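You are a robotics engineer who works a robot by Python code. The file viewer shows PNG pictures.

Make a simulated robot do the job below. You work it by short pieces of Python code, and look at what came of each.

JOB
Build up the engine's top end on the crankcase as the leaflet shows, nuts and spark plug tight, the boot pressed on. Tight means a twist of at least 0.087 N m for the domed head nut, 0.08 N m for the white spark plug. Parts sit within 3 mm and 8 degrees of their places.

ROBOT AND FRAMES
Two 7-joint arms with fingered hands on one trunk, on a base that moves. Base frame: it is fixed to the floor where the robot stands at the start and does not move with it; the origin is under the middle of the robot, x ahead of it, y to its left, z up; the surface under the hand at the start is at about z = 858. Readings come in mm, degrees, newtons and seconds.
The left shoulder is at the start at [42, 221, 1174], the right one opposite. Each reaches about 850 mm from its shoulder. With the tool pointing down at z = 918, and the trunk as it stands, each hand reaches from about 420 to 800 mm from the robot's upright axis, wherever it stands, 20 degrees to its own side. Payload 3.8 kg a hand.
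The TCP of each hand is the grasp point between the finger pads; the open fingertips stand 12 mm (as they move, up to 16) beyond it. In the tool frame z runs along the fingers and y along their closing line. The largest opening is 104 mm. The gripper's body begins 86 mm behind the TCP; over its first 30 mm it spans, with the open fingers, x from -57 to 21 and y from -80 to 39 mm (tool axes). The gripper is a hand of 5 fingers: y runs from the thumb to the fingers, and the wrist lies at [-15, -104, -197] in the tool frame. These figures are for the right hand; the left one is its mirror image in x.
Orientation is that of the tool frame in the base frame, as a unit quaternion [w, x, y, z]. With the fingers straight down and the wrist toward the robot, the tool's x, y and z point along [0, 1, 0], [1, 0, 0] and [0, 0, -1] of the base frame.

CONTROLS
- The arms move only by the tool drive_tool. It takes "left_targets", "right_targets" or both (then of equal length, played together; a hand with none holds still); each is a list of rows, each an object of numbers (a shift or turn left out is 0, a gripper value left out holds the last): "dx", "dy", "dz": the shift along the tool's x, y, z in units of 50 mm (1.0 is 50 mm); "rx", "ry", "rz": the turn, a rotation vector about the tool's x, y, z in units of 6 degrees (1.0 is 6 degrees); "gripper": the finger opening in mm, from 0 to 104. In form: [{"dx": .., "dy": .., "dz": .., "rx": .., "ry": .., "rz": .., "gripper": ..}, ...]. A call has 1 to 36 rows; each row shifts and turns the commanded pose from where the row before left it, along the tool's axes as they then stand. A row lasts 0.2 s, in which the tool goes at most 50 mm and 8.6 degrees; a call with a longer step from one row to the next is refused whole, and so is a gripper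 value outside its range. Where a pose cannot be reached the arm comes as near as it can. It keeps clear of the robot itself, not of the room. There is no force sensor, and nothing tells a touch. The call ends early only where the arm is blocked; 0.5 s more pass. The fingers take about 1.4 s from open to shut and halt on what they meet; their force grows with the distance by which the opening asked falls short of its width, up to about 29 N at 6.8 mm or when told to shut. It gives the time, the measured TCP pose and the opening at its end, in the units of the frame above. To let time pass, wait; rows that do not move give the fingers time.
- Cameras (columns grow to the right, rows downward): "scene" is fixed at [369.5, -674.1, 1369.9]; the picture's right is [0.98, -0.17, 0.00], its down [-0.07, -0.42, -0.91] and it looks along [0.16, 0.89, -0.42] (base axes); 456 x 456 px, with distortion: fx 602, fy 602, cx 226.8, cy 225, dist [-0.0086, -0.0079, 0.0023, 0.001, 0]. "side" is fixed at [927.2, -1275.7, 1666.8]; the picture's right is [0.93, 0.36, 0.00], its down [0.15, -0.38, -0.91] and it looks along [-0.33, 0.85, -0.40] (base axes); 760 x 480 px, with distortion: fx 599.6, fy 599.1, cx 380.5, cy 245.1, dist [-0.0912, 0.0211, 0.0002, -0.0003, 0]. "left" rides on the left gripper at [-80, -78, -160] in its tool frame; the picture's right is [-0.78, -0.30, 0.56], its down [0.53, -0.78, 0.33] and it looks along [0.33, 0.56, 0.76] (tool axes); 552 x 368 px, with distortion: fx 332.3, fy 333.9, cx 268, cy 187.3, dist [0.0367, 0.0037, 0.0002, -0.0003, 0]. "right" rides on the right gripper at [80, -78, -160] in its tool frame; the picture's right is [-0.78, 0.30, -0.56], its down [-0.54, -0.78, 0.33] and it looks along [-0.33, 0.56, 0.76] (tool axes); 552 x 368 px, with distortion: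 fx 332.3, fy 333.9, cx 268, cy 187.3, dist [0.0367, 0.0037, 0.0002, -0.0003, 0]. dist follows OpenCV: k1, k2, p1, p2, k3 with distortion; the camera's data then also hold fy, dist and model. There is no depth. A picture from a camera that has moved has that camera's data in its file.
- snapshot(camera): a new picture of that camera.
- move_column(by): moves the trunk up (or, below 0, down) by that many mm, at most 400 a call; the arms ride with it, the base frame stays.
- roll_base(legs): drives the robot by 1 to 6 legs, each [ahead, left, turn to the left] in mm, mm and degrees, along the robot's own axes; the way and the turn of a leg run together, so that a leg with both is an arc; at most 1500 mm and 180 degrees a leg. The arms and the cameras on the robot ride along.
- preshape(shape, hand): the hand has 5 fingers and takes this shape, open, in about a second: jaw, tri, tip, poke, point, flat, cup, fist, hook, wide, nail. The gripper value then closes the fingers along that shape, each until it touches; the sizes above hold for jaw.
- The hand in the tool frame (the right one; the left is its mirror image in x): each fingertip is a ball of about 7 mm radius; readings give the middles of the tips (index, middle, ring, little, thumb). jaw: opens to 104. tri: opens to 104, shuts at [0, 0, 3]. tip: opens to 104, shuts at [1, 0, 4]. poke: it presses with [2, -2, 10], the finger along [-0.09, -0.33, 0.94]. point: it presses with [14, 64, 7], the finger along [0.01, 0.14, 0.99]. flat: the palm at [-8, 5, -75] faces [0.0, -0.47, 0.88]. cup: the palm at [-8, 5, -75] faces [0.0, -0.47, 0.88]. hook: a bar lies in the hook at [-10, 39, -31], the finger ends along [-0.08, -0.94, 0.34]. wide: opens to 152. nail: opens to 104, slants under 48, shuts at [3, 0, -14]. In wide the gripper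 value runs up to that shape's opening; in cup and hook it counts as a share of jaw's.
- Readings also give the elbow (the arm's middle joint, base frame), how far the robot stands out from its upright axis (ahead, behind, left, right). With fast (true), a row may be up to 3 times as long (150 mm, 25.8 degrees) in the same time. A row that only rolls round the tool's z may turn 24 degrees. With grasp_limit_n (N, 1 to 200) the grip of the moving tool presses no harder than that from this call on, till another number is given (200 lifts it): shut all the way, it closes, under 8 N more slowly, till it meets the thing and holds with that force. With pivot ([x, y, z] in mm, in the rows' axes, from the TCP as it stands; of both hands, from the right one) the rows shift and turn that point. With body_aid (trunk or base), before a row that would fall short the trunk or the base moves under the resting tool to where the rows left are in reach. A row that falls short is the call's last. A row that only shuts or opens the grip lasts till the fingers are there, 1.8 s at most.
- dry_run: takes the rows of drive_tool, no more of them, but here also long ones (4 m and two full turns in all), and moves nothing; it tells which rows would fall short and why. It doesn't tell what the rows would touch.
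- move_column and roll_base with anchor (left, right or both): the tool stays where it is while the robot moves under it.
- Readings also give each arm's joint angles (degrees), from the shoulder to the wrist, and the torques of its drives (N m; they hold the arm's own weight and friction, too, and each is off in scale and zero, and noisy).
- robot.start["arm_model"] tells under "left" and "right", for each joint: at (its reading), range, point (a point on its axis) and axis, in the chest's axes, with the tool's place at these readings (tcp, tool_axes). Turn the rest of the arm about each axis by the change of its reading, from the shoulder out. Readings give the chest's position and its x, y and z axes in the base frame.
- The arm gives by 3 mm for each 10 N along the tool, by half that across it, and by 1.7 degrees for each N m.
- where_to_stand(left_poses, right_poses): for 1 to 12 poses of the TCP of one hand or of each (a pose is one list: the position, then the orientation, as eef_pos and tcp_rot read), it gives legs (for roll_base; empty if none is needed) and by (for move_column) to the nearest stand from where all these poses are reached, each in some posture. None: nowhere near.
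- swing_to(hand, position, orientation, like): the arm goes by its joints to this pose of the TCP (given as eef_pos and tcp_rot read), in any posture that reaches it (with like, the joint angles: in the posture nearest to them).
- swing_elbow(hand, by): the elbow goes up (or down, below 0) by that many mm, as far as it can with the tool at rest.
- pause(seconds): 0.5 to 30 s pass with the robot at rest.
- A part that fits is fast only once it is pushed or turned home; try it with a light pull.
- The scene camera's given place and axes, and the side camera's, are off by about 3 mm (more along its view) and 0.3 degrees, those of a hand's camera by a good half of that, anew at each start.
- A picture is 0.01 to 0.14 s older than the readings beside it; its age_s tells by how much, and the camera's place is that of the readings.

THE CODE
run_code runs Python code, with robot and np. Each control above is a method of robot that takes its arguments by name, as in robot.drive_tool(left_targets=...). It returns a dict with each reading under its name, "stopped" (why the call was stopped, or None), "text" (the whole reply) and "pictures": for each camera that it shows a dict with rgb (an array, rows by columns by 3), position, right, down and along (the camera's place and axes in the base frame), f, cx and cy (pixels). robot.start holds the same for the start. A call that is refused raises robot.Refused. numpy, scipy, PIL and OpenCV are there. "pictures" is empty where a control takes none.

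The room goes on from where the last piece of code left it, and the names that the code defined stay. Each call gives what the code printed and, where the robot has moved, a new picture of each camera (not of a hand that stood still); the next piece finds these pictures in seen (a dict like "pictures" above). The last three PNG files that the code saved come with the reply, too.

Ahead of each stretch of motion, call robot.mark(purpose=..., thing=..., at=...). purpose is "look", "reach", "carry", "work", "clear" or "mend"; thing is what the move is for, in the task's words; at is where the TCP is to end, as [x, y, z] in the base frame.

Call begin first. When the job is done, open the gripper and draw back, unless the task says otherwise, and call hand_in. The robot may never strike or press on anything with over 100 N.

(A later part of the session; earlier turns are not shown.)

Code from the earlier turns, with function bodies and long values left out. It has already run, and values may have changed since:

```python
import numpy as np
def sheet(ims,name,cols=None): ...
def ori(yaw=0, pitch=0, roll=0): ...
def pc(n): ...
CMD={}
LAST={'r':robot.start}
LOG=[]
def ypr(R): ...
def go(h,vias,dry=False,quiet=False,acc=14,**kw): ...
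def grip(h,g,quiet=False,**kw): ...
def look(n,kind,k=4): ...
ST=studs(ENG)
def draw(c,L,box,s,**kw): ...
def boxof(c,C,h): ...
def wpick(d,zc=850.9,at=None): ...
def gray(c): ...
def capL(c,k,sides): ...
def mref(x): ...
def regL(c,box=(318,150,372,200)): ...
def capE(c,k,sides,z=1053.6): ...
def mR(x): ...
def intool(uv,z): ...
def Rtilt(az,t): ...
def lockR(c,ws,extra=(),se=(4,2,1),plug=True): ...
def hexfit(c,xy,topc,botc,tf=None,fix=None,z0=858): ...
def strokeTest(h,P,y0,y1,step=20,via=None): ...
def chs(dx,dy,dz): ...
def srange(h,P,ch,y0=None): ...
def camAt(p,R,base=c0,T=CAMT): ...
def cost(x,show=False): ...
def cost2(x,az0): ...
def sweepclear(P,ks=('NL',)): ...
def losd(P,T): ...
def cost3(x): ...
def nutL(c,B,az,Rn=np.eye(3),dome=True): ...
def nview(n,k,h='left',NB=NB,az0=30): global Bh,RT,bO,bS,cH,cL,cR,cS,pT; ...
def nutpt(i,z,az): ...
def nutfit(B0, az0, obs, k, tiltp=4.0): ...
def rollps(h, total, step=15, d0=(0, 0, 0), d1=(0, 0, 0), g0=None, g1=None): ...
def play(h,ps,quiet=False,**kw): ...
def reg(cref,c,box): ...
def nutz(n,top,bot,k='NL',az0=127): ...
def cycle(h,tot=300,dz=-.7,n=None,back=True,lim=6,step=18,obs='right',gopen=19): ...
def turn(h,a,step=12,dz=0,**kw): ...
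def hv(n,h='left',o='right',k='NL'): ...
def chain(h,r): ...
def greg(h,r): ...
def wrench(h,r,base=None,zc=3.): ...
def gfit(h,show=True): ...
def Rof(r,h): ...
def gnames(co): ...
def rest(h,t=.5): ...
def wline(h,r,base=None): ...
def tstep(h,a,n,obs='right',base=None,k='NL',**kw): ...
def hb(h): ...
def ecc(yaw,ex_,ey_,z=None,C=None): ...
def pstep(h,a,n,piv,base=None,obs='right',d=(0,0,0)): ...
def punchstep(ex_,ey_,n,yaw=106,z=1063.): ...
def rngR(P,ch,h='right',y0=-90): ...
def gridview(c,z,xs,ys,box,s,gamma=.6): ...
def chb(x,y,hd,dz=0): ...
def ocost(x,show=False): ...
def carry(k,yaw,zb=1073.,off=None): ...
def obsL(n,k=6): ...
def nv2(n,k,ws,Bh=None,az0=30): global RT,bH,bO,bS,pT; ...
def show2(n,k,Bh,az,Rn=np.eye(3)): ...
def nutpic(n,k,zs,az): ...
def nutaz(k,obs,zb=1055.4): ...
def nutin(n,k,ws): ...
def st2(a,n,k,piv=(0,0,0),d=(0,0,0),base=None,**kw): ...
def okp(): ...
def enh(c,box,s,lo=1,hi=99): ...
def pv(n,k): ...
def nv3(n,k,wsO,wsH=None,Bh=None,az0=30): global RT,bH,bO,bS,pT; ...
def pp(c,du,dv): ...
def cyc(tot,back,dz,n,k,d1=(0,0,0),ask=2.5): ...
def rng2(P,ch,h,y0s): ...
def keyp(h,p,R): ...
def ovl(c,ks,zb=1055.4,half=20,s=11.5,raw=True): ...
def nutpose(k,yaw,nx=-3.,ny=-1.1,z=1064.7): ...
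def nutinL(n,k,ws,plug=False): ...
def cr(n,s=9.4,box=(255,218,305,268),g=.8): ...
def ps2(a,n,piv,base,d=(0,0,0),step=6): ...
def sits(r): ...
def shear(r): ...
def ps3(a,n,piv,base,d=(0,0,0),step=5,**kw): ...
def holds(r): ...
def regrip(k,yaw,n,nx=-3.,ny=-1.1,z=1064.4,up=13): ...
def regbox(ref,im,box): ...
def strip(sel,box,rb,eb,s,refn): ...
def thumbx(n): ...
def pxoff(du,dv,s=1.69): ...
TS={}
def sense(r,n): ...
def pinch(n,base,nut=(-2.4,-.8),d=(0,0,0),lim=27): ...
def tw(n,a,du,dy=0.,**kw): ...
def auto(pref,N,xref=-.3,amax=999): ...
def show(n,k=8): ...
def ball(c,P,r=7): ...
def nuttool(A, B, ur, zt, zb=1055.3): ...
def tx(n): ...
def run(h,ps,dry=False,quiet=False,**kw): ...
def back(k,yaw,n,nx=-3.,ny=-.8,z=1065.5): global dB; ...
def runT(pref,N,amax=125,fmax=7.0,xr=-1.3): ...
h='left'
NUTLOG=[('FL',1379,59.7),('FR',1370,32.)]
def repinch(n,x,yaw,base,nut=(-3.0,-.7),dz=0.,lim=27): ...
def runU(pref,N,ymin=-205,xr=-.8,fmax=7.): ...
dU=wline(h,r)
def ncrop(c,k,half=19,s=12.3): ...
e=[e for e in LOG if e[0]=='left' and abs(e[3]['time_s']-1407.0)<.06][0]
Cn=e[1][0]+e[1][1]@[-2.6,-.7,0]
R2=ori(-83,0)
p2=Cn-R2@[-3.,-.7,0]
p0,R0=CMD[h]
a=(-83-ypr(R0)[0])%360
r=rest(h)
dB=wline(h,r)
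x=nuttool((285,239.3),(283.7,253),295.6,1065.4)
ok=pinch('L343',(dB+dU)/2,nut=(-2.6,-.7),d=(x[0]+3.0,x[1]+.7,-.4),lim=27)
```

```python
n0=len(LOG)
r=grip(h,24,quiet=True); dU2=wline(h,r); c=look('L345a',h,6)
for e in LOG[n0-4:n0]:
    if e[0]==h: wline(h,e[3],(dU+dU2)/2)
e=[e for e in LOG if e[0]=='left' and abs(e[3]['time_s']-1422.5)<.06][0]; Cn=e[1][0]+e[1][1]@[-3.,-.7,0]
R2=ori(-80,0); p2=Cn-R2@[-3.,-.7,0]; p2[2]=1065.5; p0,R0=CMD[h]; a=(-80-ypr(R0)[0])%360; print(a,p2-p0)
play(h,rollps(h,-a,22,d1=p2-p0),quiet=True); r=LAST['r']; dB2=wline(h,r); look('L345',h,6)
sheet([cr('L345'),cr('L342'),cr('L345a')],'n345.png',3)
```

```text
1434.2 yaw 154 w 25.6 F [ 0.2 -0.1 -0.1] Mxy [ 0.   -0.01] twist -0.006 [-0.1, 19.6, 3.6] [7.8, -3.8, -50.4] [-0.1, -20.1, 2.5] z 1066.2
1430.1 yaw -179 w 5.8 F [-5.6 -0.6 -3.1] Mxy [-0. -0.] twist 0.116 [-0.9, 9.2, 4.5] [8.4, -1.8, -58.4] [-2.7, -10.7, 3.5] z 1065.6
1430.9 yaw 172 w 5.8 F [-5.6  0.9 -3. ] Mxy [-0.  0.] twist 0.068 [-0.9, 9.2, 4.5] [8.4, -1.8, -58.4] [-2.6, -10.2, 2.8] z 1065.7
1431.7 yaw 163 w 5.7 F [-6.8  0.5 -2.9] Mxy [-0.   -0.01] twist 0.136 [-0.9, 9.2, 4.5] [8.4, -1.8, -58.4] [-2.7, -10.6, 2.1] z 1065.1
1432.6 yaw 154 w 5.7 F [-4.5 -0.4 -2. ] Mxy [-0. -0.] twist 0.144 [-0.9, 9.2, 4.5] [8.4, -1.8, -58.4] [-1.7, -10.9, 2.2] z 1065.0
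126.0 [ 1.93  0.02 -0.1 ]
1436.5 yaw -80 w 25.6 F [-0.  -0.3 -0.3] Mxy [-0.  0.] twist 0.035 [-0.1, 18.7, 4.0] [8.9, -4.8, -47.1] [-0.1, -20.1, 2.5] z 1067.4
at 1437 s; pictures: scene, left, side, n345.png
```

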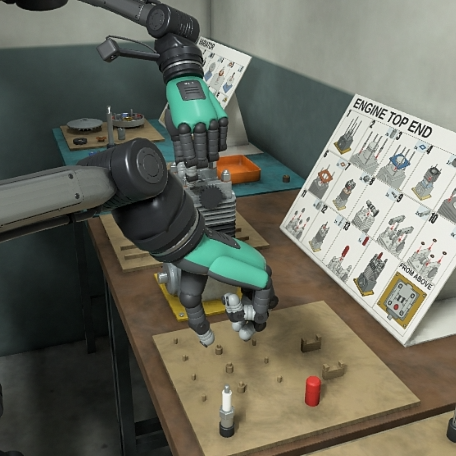

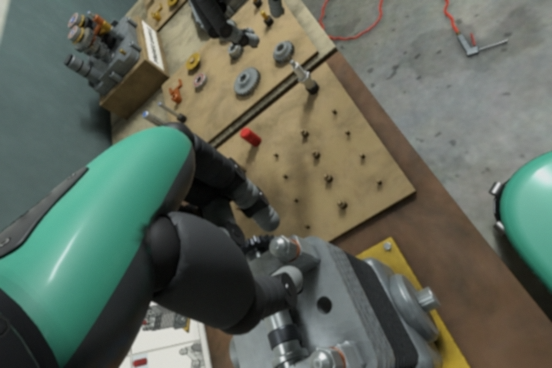

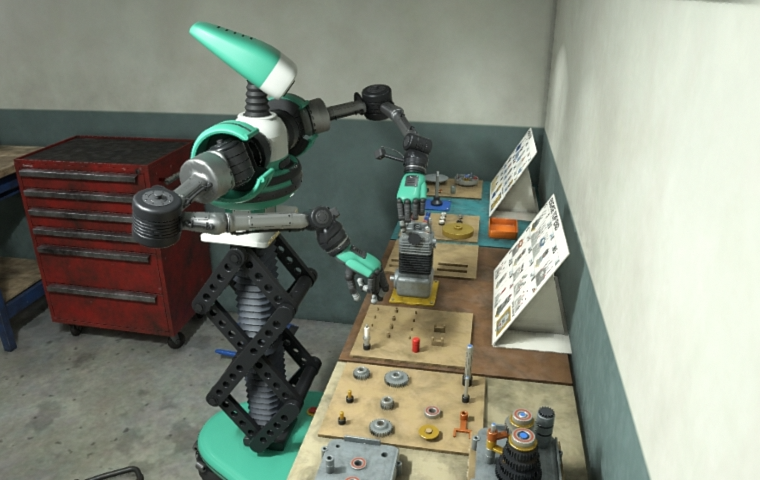

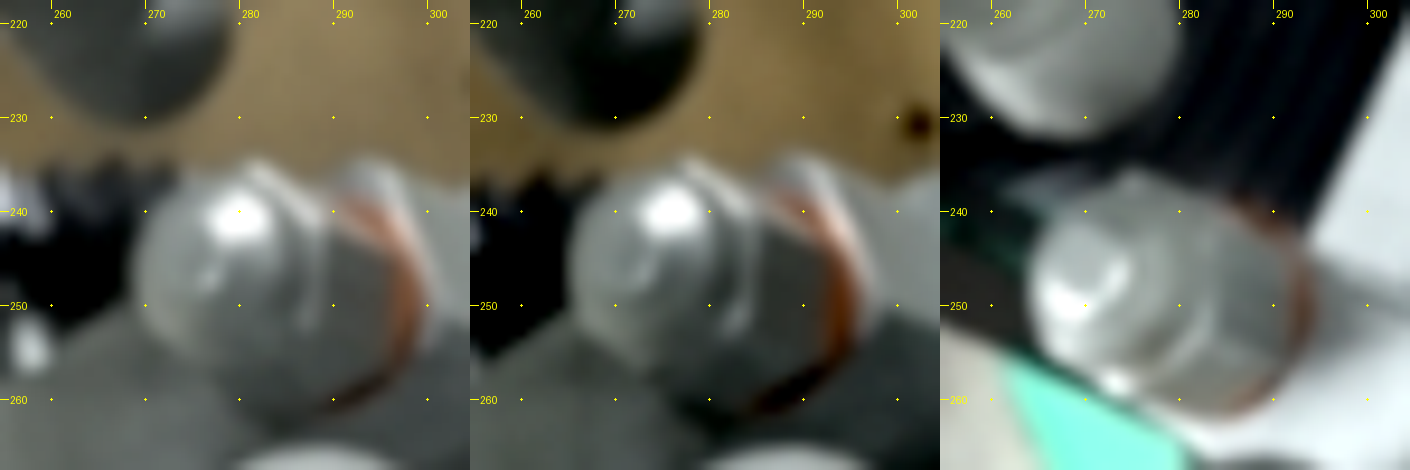

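```python
x=nuttool((289,240),(287.7,253.3),299.7,1066.5)
ok=pinch('L346',(dB+dU+dU2+dB2)/4,nut=(-2.6,-.7),d=(x[0]+3.1,x[1]+.7,.3),lim=27)
if ok and TS['t'][0][1]>8.3: runT('L346',6)
show('346')
```

```text
nut [-3.2 -1.4] lag -30.3 res [ 0.3  0.6  0.2 -0.6 -0.5]
L346 t1438.2 yaw -80 u 0.0 | xt 2.2 F [ 2.1 -0.8 -0.7] tw 0.002 w 3.8 i [-2.3, 8.8, 3.9] th [2.6, -11.0, 3.3]
L346a t1439.2 yaw -92 u 1.0 | xt -1.6 F [-1.9 -1.1 -1.4] tw 0.045 w 3.8 i [-0.9, 10.0, 3.2] th [-2.3, -11.1, 2.7]
L346b t1440.0 yaw -101 u 1.7 | xt -3.5 F [-2.6 -1.6 -1.8] tw 0.065 w 3.8 i [-0.9, 10.0, 3.2] th [-3.1, -10.2, 3.2]
L346c t1440.8 yaw -107 u 2.7 | xt -3.7 F [-4.3 -0.6 -1.2] tw 0.080 w 3.8 i [-0.9, 10.0, 3.2] th [-4.8, -9.8, 2.9]
at 1441 s; pictures: scene, left, side, n346.png
```

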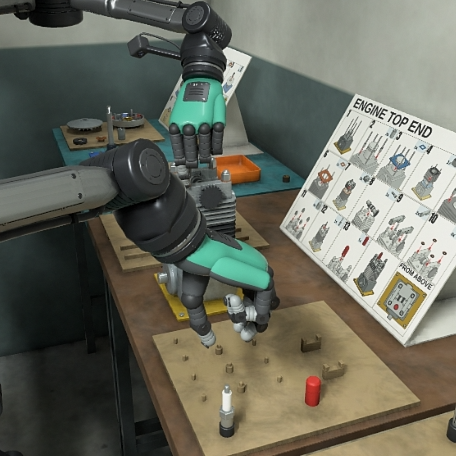

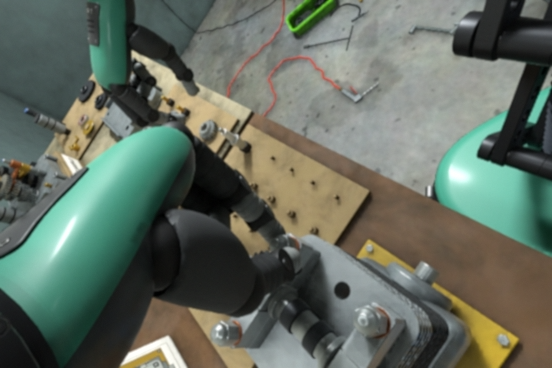

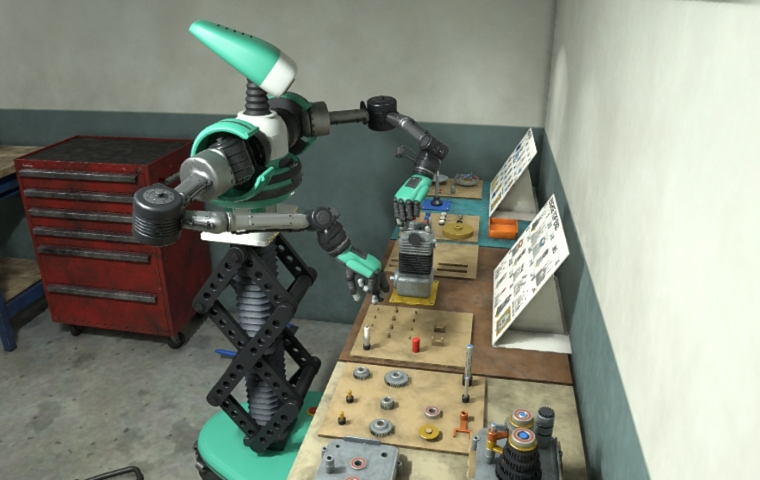

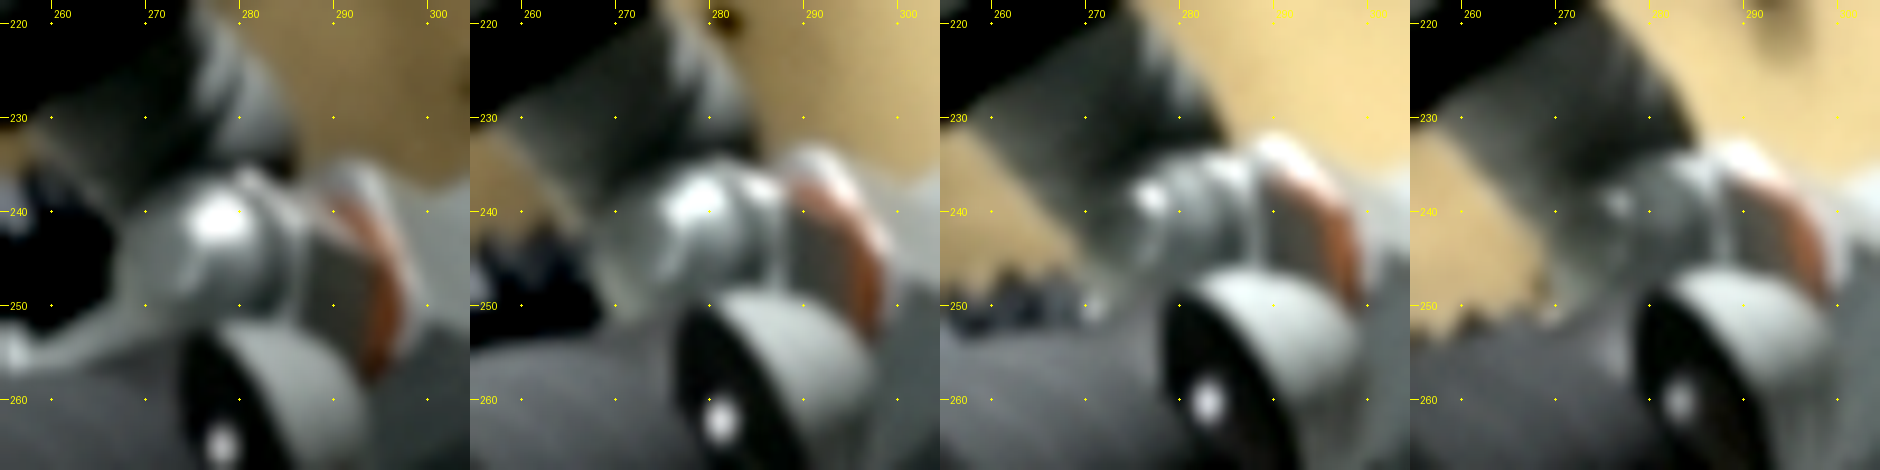

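```python
ok=tw('L347a',2,1.5,-.1)
for j in range(4):
    if not ok or TS['xt']<-4.2 or TS['F'][0]<-8.2: break
    a=6. if TS['xt']>-2.6 else 3.
    ok=tw('L347'+'bcde'[j],a,.9 if TS['F'][0]>-7 else .3,float(np.clip(-.3*(TS['F'][1]+.5),-.7,.7))-.1)
show('347')
```

```text
L347a t1441.4 yaw -109 u 4.2 | xt -2.6 F [-6.4 -2.1 -1.7] tw 0.120 w 3.8 i [-0.9, 10.0, 3.2] th [-3.2, -10.0, 3.0]
L347b t1442.2 yaw -115 u 5.1 | xt -0.0 F [-7.4 -0.7 -0.8] tw 0.150 w 3.6 i [-0.9, 10.0, 3.2] th [-0.7, -9.7, 2.4]
L347c t1443.0 yaw -121 u 5.4 | xt -0.0 F [-8.7 -1.9 -3.1] tw 0.171 w 3.6 i [-0.9, 10.0, 3.2] th [-0.7, -9.7, 2.4]
at 1443 s; pictures: scene, left, side, n347.png
```

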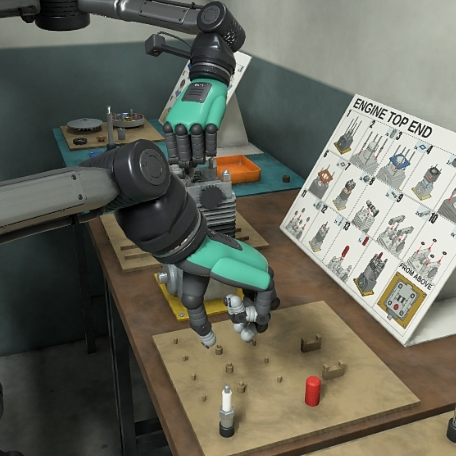

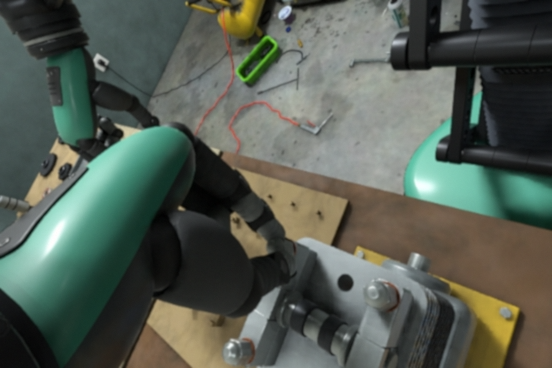

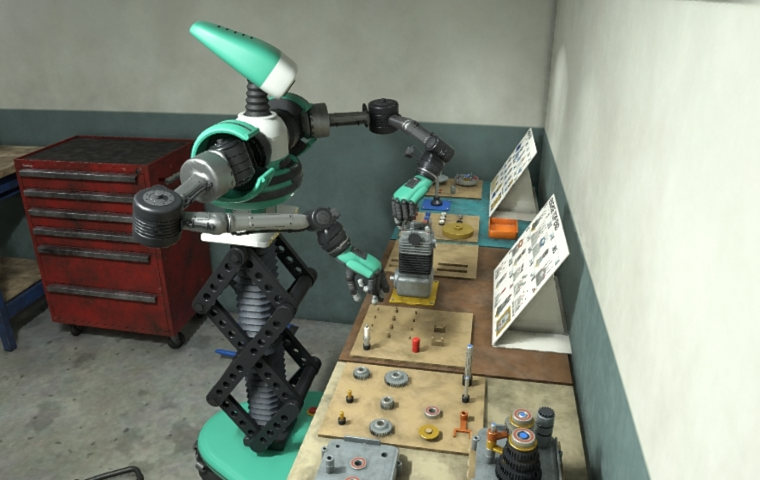

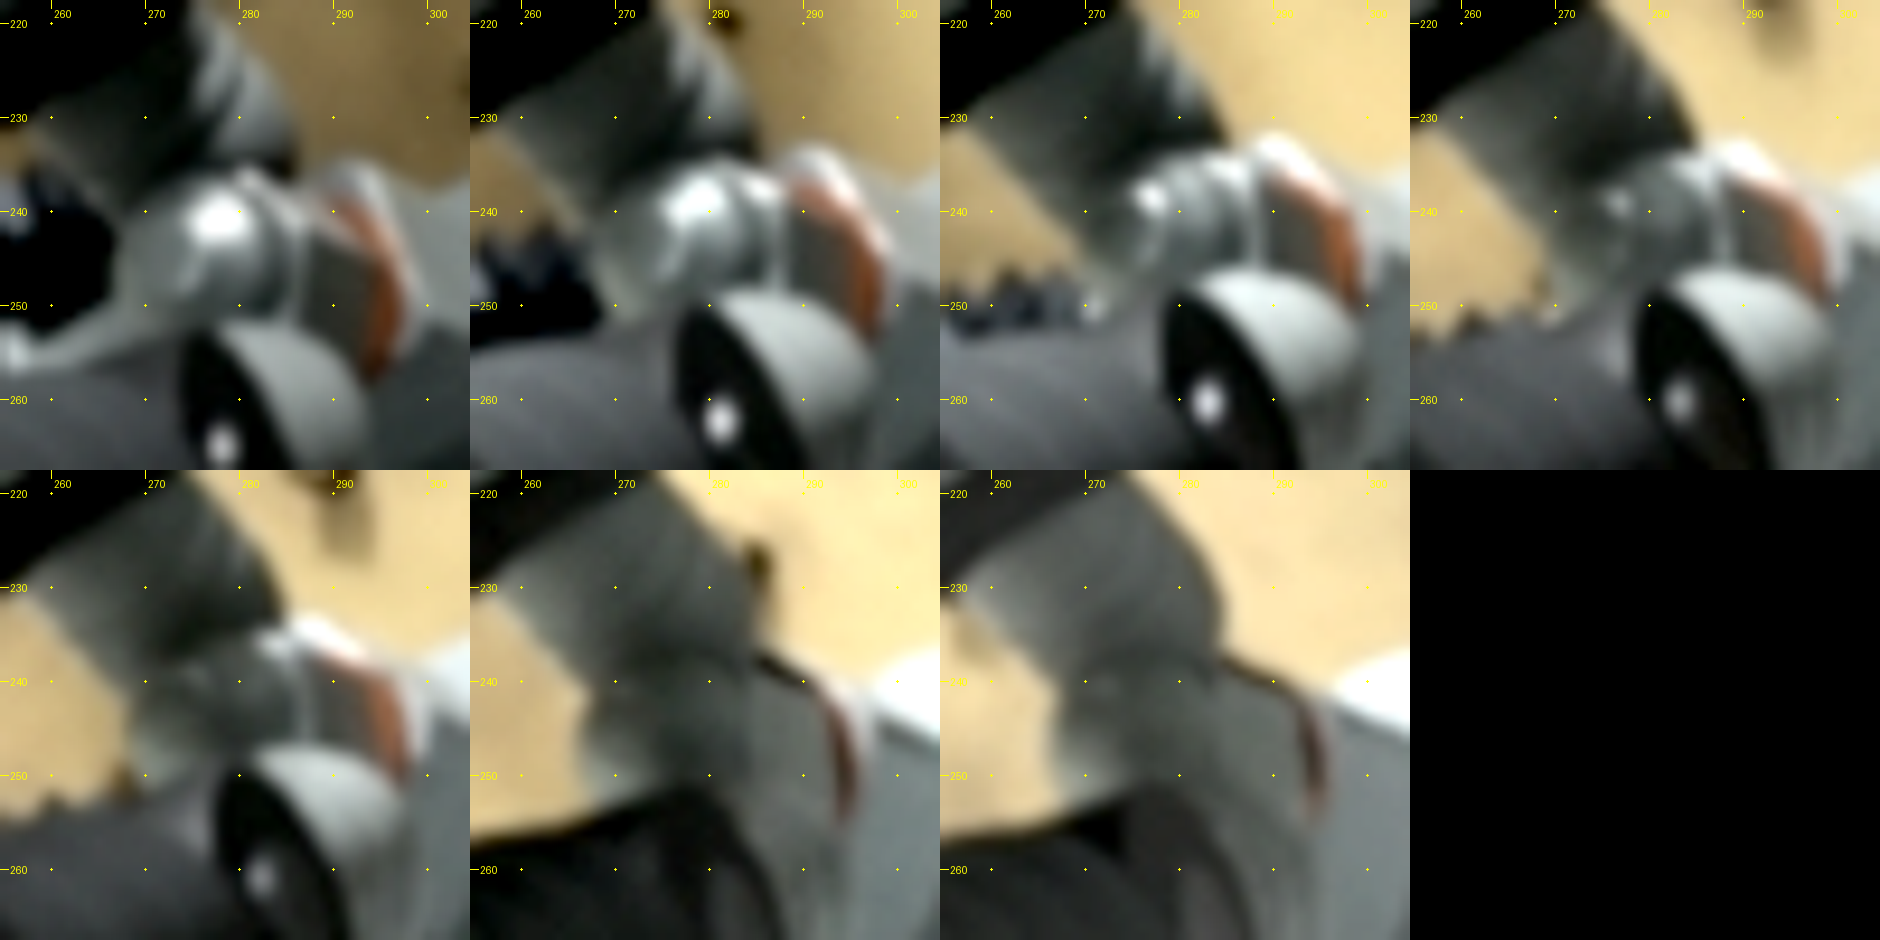

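```python
n0=len(LOG)
r=grip(h,24,quiet=True); dU=wline(h,r); c=look('L348a',h,6)
for e in LOG[n0-3:n0]:
    if e[0]==h: wline(h,e[3],dU)
e=[e for e in LOG if e[0]=='left' and abs(e[3]['time_s']-1438.2)<.06][0]; Cn=e[1][0]+e[1][1]@[-3.1,-.7,0]; print('cmd-space nut offset',(Cn[:2]-ST['NR']).round(1))
R=ori(-55,0); p=np.array([*(Cn[:2]-ST['NR']+ST['NL']),1065.4])-R@[-3.,-.7,0]; p0,R0=CMD[h]
robot.mark(purpose='reach',thing='domed head nut (near left)',at=[float(v) for v in p])
r=go(h,[dict(p=p0+[0,0,19],R=R0,g=24,v=10),dict(p=p+[0,0,19],R=R,g=24,v=20),dict(p=p,R=R,g=24,v=7)],quiet=True); dB=wline(h,r); look('L348',h,6)
sheet([cr('L348'),cr('L345'),cr('L348a')],'n348.png',3)
```

```text
1444.7 yaw -121 w 24.9 F [-0.1 -0.  -0.2] Mxy [-0.  0.] twist -0.008 [0.2, 19.3, 3.5] [7.9, -4.2, -47.1] [-0.7, -20.2, 3.6] z 1066.4
1441.4 yaw -109 w 3.8 F [-6.4 -1.9 -1.6] Mxy [-0.   -0.01] twist 0.148 [-0.9, 10.0, 3.2] [8.2, -2.0, -58.7] [-3.2, -10.0, 3.0] z 1066.6
1442.2 yaw -114 w 3.6 F [-7.3 -0.5 -0.7] Mxy [-0.   -0.01] twist 0.177 [-0.9, 10.0, 3.2] [8.2, -2.0, -58.7] [-0.7, -9.7, 2.4] z 1066.0
1443.0 yaw -121 w 3.6 F [-8.7 -1.7 -3. ] Mxy [ 0.   -0.01] twist 0.198 [-0.9, 10.0, 3.2] [8.2, -2.0, -58.7] [-0.7, -9.7, 2.4] z 1066.2
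cmd-space nut offset [-1.1 -1. ]
1447.9 yaw -55 w 24.8 F [-0.2 -0.1 -0. ] Mxy [-0.    0.01] twist -0.028 [0.2, 19.3, 3.5] [7.5, -4.5, -46.8] [-0.7, -20.2, 3.6] z 1066.5
at 1448 s; pictures: scene, left, side, n348.png
```

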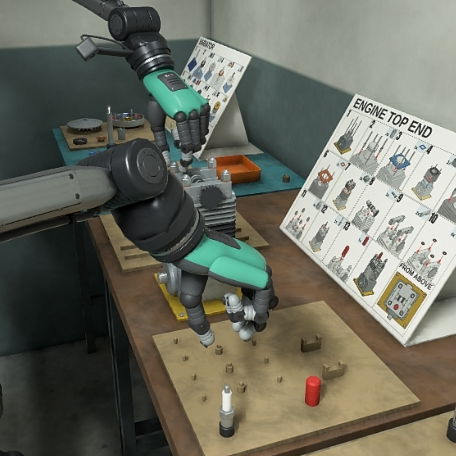

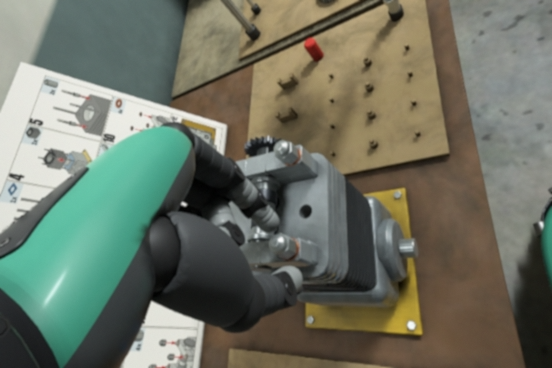

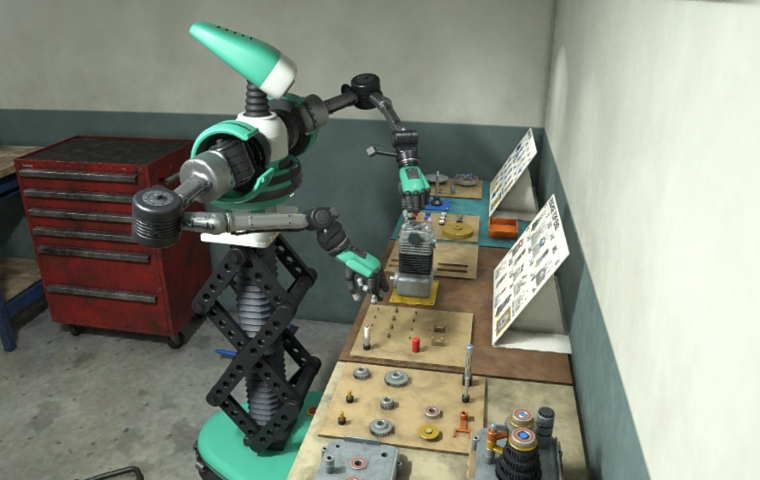

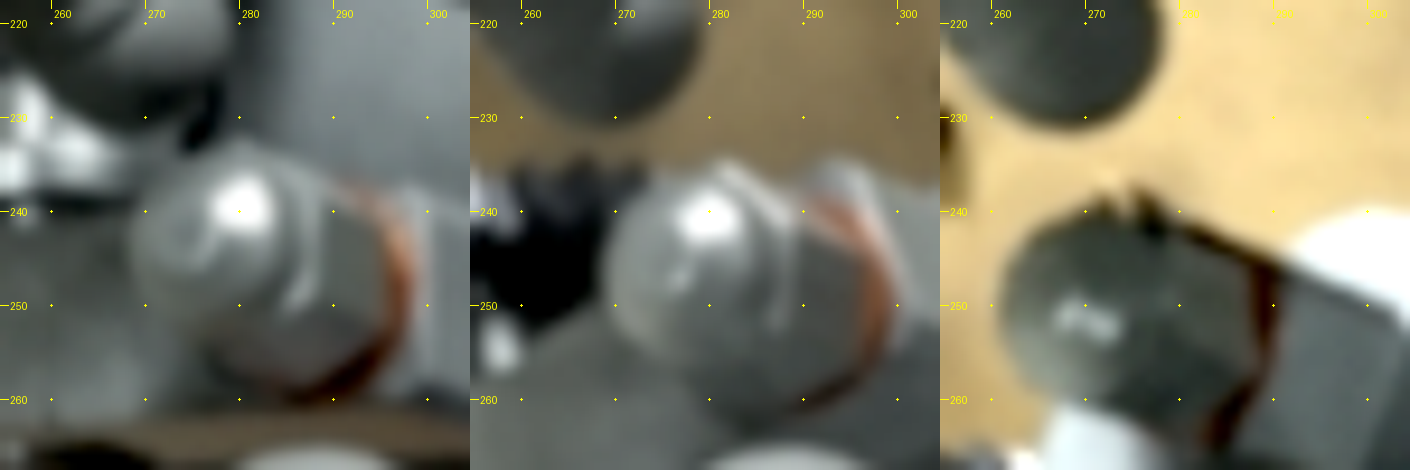

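```python
x=nuttool((288.5,237),(287.5,250.5),298.7,1066.3)
def runV(pref,N,fmax=8.0,twmax=.16):
    hist=[]
    for j in range(N):
        if not TS['ok'] or TS['xt']<-4.4 or TS['xt']>3.6 or TS['F'][0]<-fmax-.5 or TS['t'][0][1]<7.6 or abs(TS['F'][2])>5: break
        if len(hist)>=2 and min(hist[-2:])>twmax: break
        y=ypr(CMD[h][1])[0]; y=y-360 if y>135 else y
        if y<-205: break
        xt=TS['xt']; dy=float(np.clip(-.3*(TS['F'][1]+.5),-.7,.7))-.1
        if xt>1: a,du=12.,(1. if TS['a']==0 else 0.)
        elif xt>-1.2: a,du=9.,(1.2 if TS['a']==0 else .3)
        elif xt>-2.6: a,du=6.,.9
        else: a,du=2.,1.4
        if TS['F'][0]<-fmax+1: du=min(du,.3)
        tw('%s%s'%(pref,'abcdefghijklmnop'[j]),a,du,dy); hist.append(TS['tw'])
robot.mark(purpose='work',thing='domed head nut (near left): tighten',at=[float(v) for v in CMD[h][0]])
ok=pinch('L349',None,nut=(-2.6,-.7),d=(x[0]+3.0,x[1]+.7,.2),lim=27)
if ok and TS['t'][0][1]>8.3: runV('L349',7)
show('349')
```

```text
nut [-3.5  0. ] lag -28.4 res [ 0.1  0.7  0.  -0.7 -0.1]
L349 t1449.8 yaw -55 u 0.0 | xt -0.2 F [-0.4  0.4 -0.8] tw 0.009 w 7.1 i [-0.7, 10.0, 4.1] th [-1.4, -10.2, 2.2]
L349a t1450.7 yaw -64 u 1.2 | xt -2.2 F [-2.6 -0.2 -0.5] tw 0.087 w 7.1 i [-0.7, 10.0, 4.1] th [-2.4, -10.0, 3.0]
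L349b t1451.4 yaw -70 u 2.1 | xt -3.0 F [-3.4 -0.4 -1.9] tw 0.064 w 7.2 i [-0.7, 10.0, 4.1] th [-2.6, -10.8, 2.4]
L349c t1452.0 yaw -72 u 3.5 | xt -2.7 F [-6.6 -1.5 -1.1] tw 0.111 w 7.2 i [-0.7, 10.0, 4.1] th [-2.6, -10.8, 2.4]
L349d t1452.6 yaw -74 u 4.9 | xt -2.7 F [-6.6  0.6 -0.7] tw 0.178 w 7.1 i [-0.7, 10.0, 4.1] th [-2.6, -10.8, 2.4]
L349e t1453.5 yaw -76 u 6.3 | xt 3.0 F [ 3.7  5.7 -0.6] tw 0.052 w 6.1 i [-2.9, -1.5, -1.2] th [2.3, -6.1, 0.8]
at 1454 s; pictures: scene, left, side, n349.png
```

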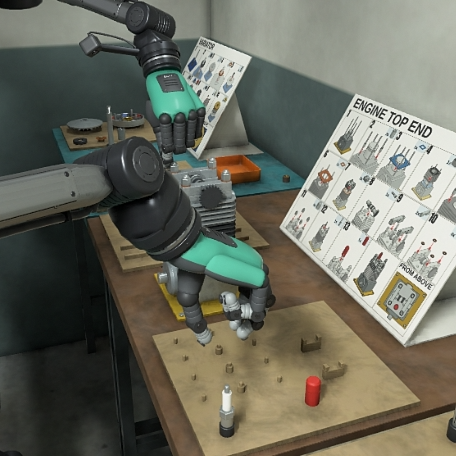

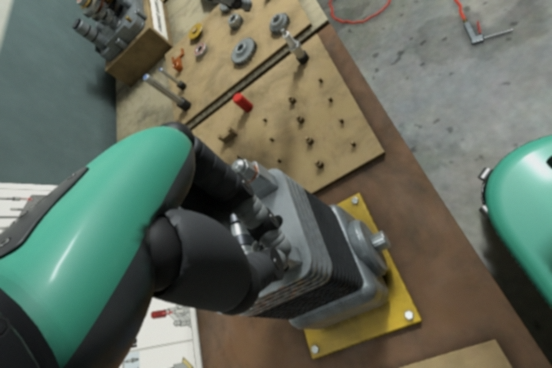

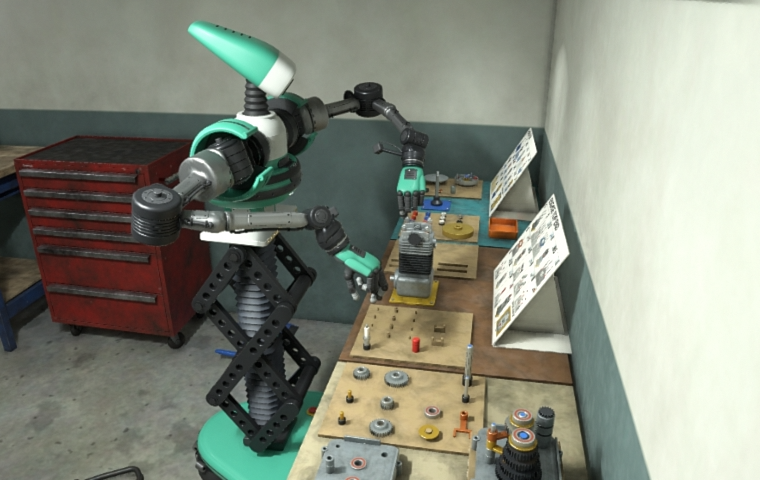

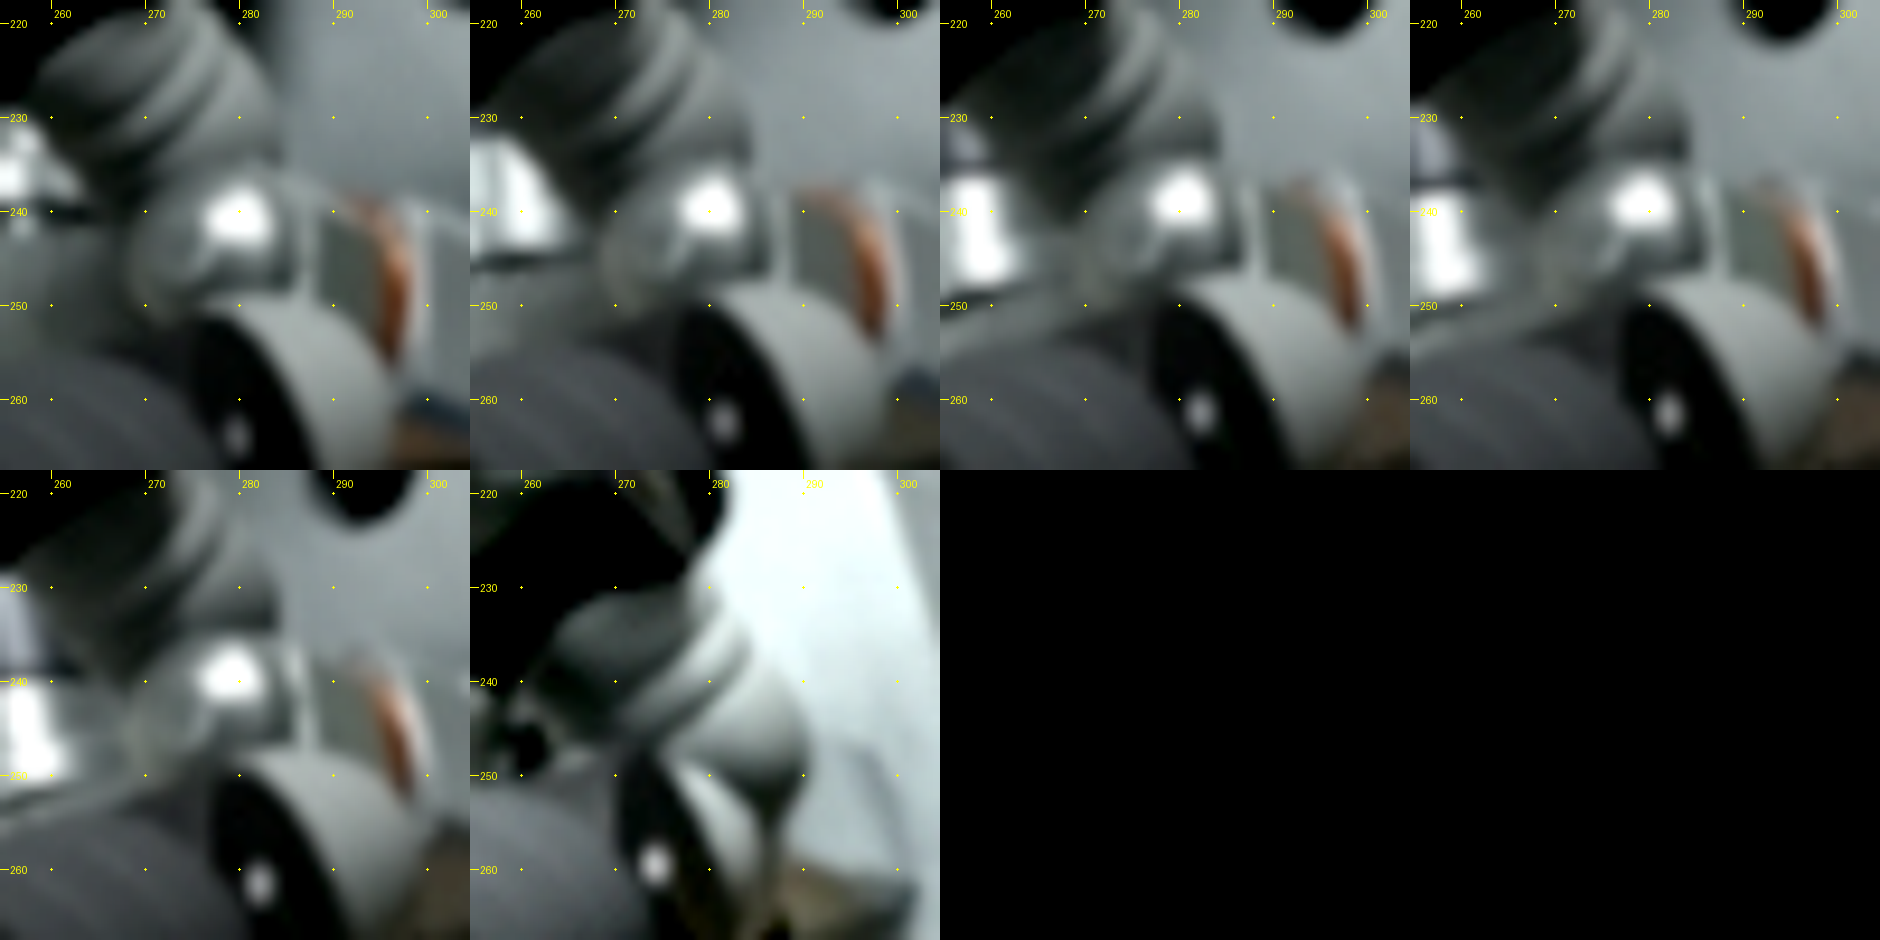

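```python
robot.mark(purpose='clear',thing='domed head nut (near left)',at=[float(v) for v in CMD[h][0]+[0,0,19]])
p,R=CMD[h]
r=play(h,[(p+R@[-1,0,0]+[0,0,5],R,0),(p+R@[-1,0,0]+[0,0,12],R,0),(p+[0,0,19],R,24)],quiet=True)
r=grip(h,24,quiet=True); dU=wline(h,r); c=look('L350',h,6)
for e in LOG[-8:-3]:
    if e[0]==h: wline(h,e[3],(dU+dB)/2)
sheet([ncrop(c,k) for k in('NL','NR')],'n350.png',4)
```

```text
1455.1 yaw -76 w 24.1 F [-0.1 -0.2 -0.3] Mxy [-0.  0.] twist -0.007 [-0.4, 18.7, 4.1] [8.9, -3.5, -47.2] [-0.5, -19.6, 3.2] z 1084.0
1449.8 yaw -55 w 7.1 F [-0.3  0.6 -0.5] Mxy [-0. -0.] twist 0.027 [-0.7, 10.0, 4.1] [8.2, -2.9, -53.5] [-1.4, -10.2, 2.2] z 1065.6
1450.7 yaw -64 w 7.1 F [-2.4 -0.1 -0.3] Mxy [-0.   -0.01] twist 0.107 [-0.7, 10.0, 4.1] [8.0, -2.0, -59.3] [-2.4, -10.0, 3.0] z 1065.5
1451.4 yaw -70 w 7.2 F [-3.2 -0.3 -1.8] Mxy [ 0.   -0.01] twist 0.085 [-0.7, 10.0, 4.1] [8.0, -2.0, -59.3] [-2.6, -10.8, 2.4] z 1067.0
1452.0 yaw -71 w 7.2 F [-6.4 -1.4 -1. ] Mxy [-0.   -0.01] twist 0.132 [-0.7, 10.0, 4.1] [8.0, -2.0, -59.3] [-2.6, -10.8, 2.4] z 1066.7
1452.6 yaw -73 w 7.1 F [-6.5  0.6 -0.6] Mxy [-0.01 -0.01] twist 0.2 [-0.7, 10.0, 4.1] [8.0, -2.0, -59.3] [-2.6, -10.8, 2.4] z 1065.9
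at 1455 s; pictures: scene, left, side, n350.png
```

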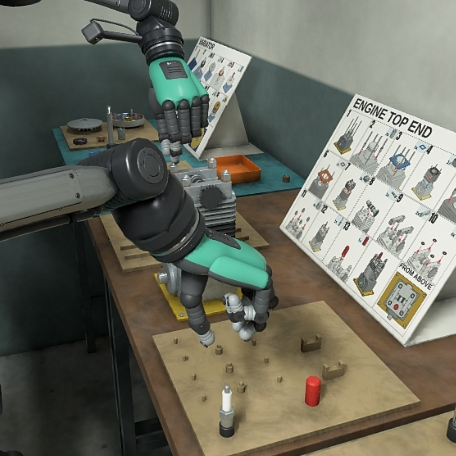

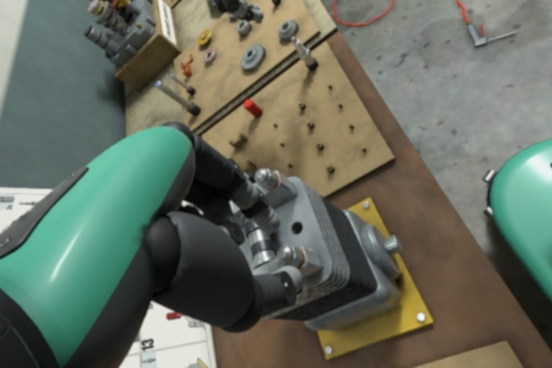

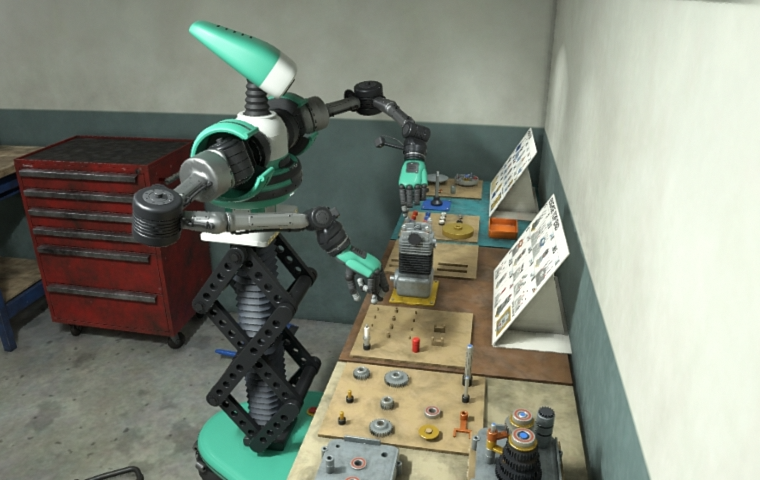

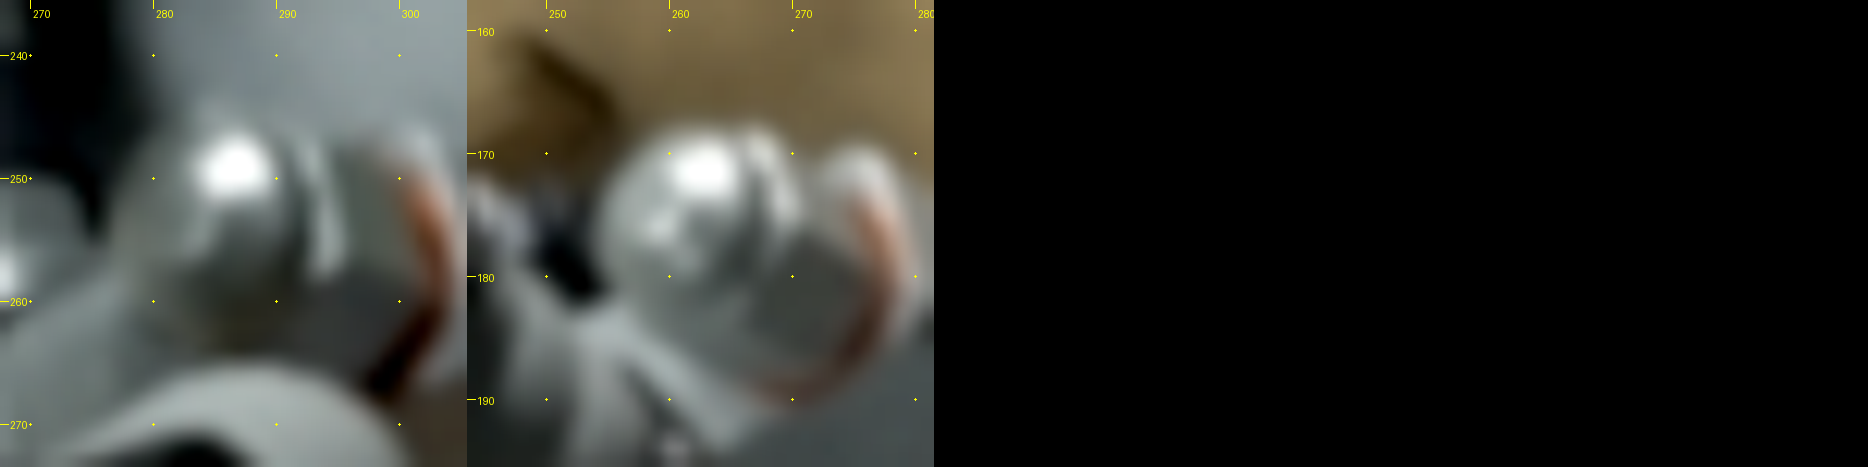

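```python
c=pc('L350')
x=nuttool((293.6,246.3),(295.6,257.6),304.3,1084.5); print('NL flat normal',(-76+x[2]+30)%60)
NUTLOG.append(('NL',1455,nutaz('NL',[(c,[(293.6,246.3),(295.6,257.6)])])))
NUTLOG.append(('NR',1455,nutaz('NR',[(c,[(268,167.5),(271,176),(265.5,184.5)])])))
cR=look('R351','right',8)
PL=np.array([460.2,-149.6]); 
ims=[draw(cR,[],tuple(boxof(cR,np.array([*PL,895.]),50)),7,gamma=.9)]
cS=look('S351','scene',10); ims.append(draw(cS,[],tuple(boxof(cS,np.array([*PL,893.]),32)),11,gamma=.9))
sheet(ims,'n351.png',2)
from PIL import Image
Image.fromarray(cR['rgb'].astype('uint8')).resize((1104,736)).save('n351b.png')
```

```text
nut [2.9 0.2] lag -12.2 res [ 0.1  0.3 -0.  -0.3 -0.1]
NL flat normal 1.7656513398386835
flat normal 1.7 shift [1.5 0.3] res [ 0.1  0.2 -0.2 -0.3]
flat normal 11.9 shift [1.7 0.8] res [ 0.2  0.9 -0.3 -0.2 -0.1 -0.7]
at 1455 s; pictures: n351.png, n351b.png
```

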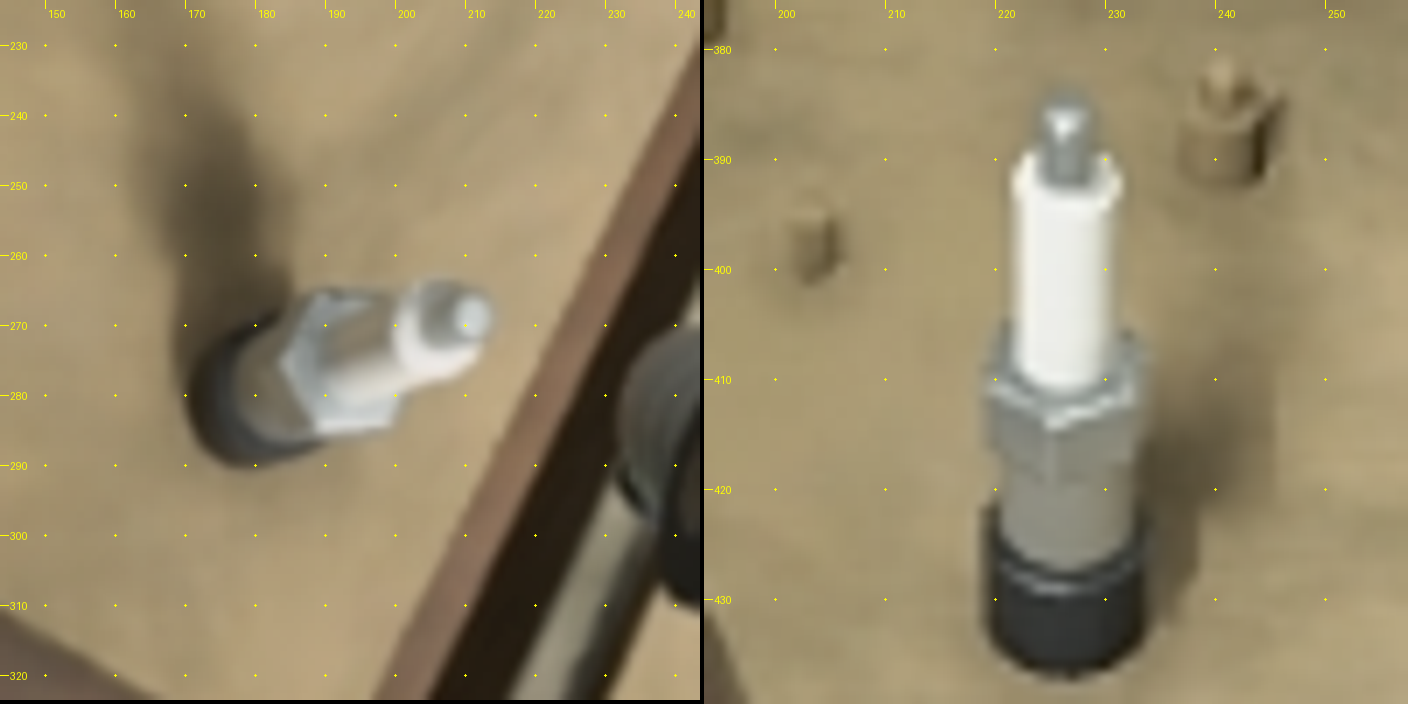

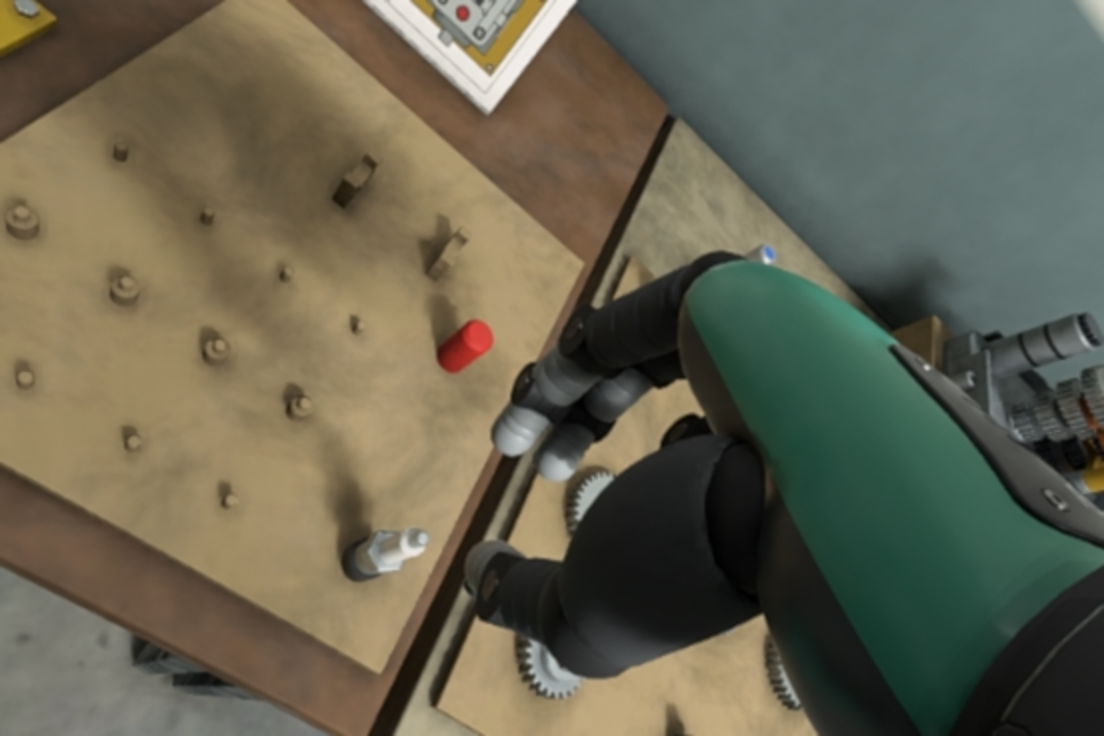

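```python
e=[e for e in LOG if e[0]=='left' and abs(e[3]['time_s']-1371.3)<.06][0]; Cn=e[1][0]+e[1][1]@[-3.1,-.7,0]; print('cmd-space nut offset',(Cn[:2]-ST['FL']).round(1))
R=ori(-59,0); p=np.array([*Cn[:2],1066.2])-R@[-3.,-.7,0]; p0,R0=CMD[h]
robot.mark(purpose='reach',thing='domed head nut (far left)',at=[float(v) for v in p])
r=go(h,[dict(p=p+[0,0,18.5],R=R,g=24,v=20),dict(p=p,R=R,g=24,v=7)],quiet=True); dB=wline(h,r); look('L352',h,6)
sheet([cr('L352'),cr('L345'),cr('L348')],'n352.png',3)
```

```text
cmd-space nut offset [-1.7 -1.2]
1457.0 yaw -59 w 24.0 F [0.3 0.2 0.4] Mxy [-0.  0.] twist 0.007 [0.1, 18.9, 4.1] [8.9, -3.5, -47.2] [-0.5, -19.6, 3.2] z 1065.0
at 1457 s; pictures: scene, left, side, n352.png
```

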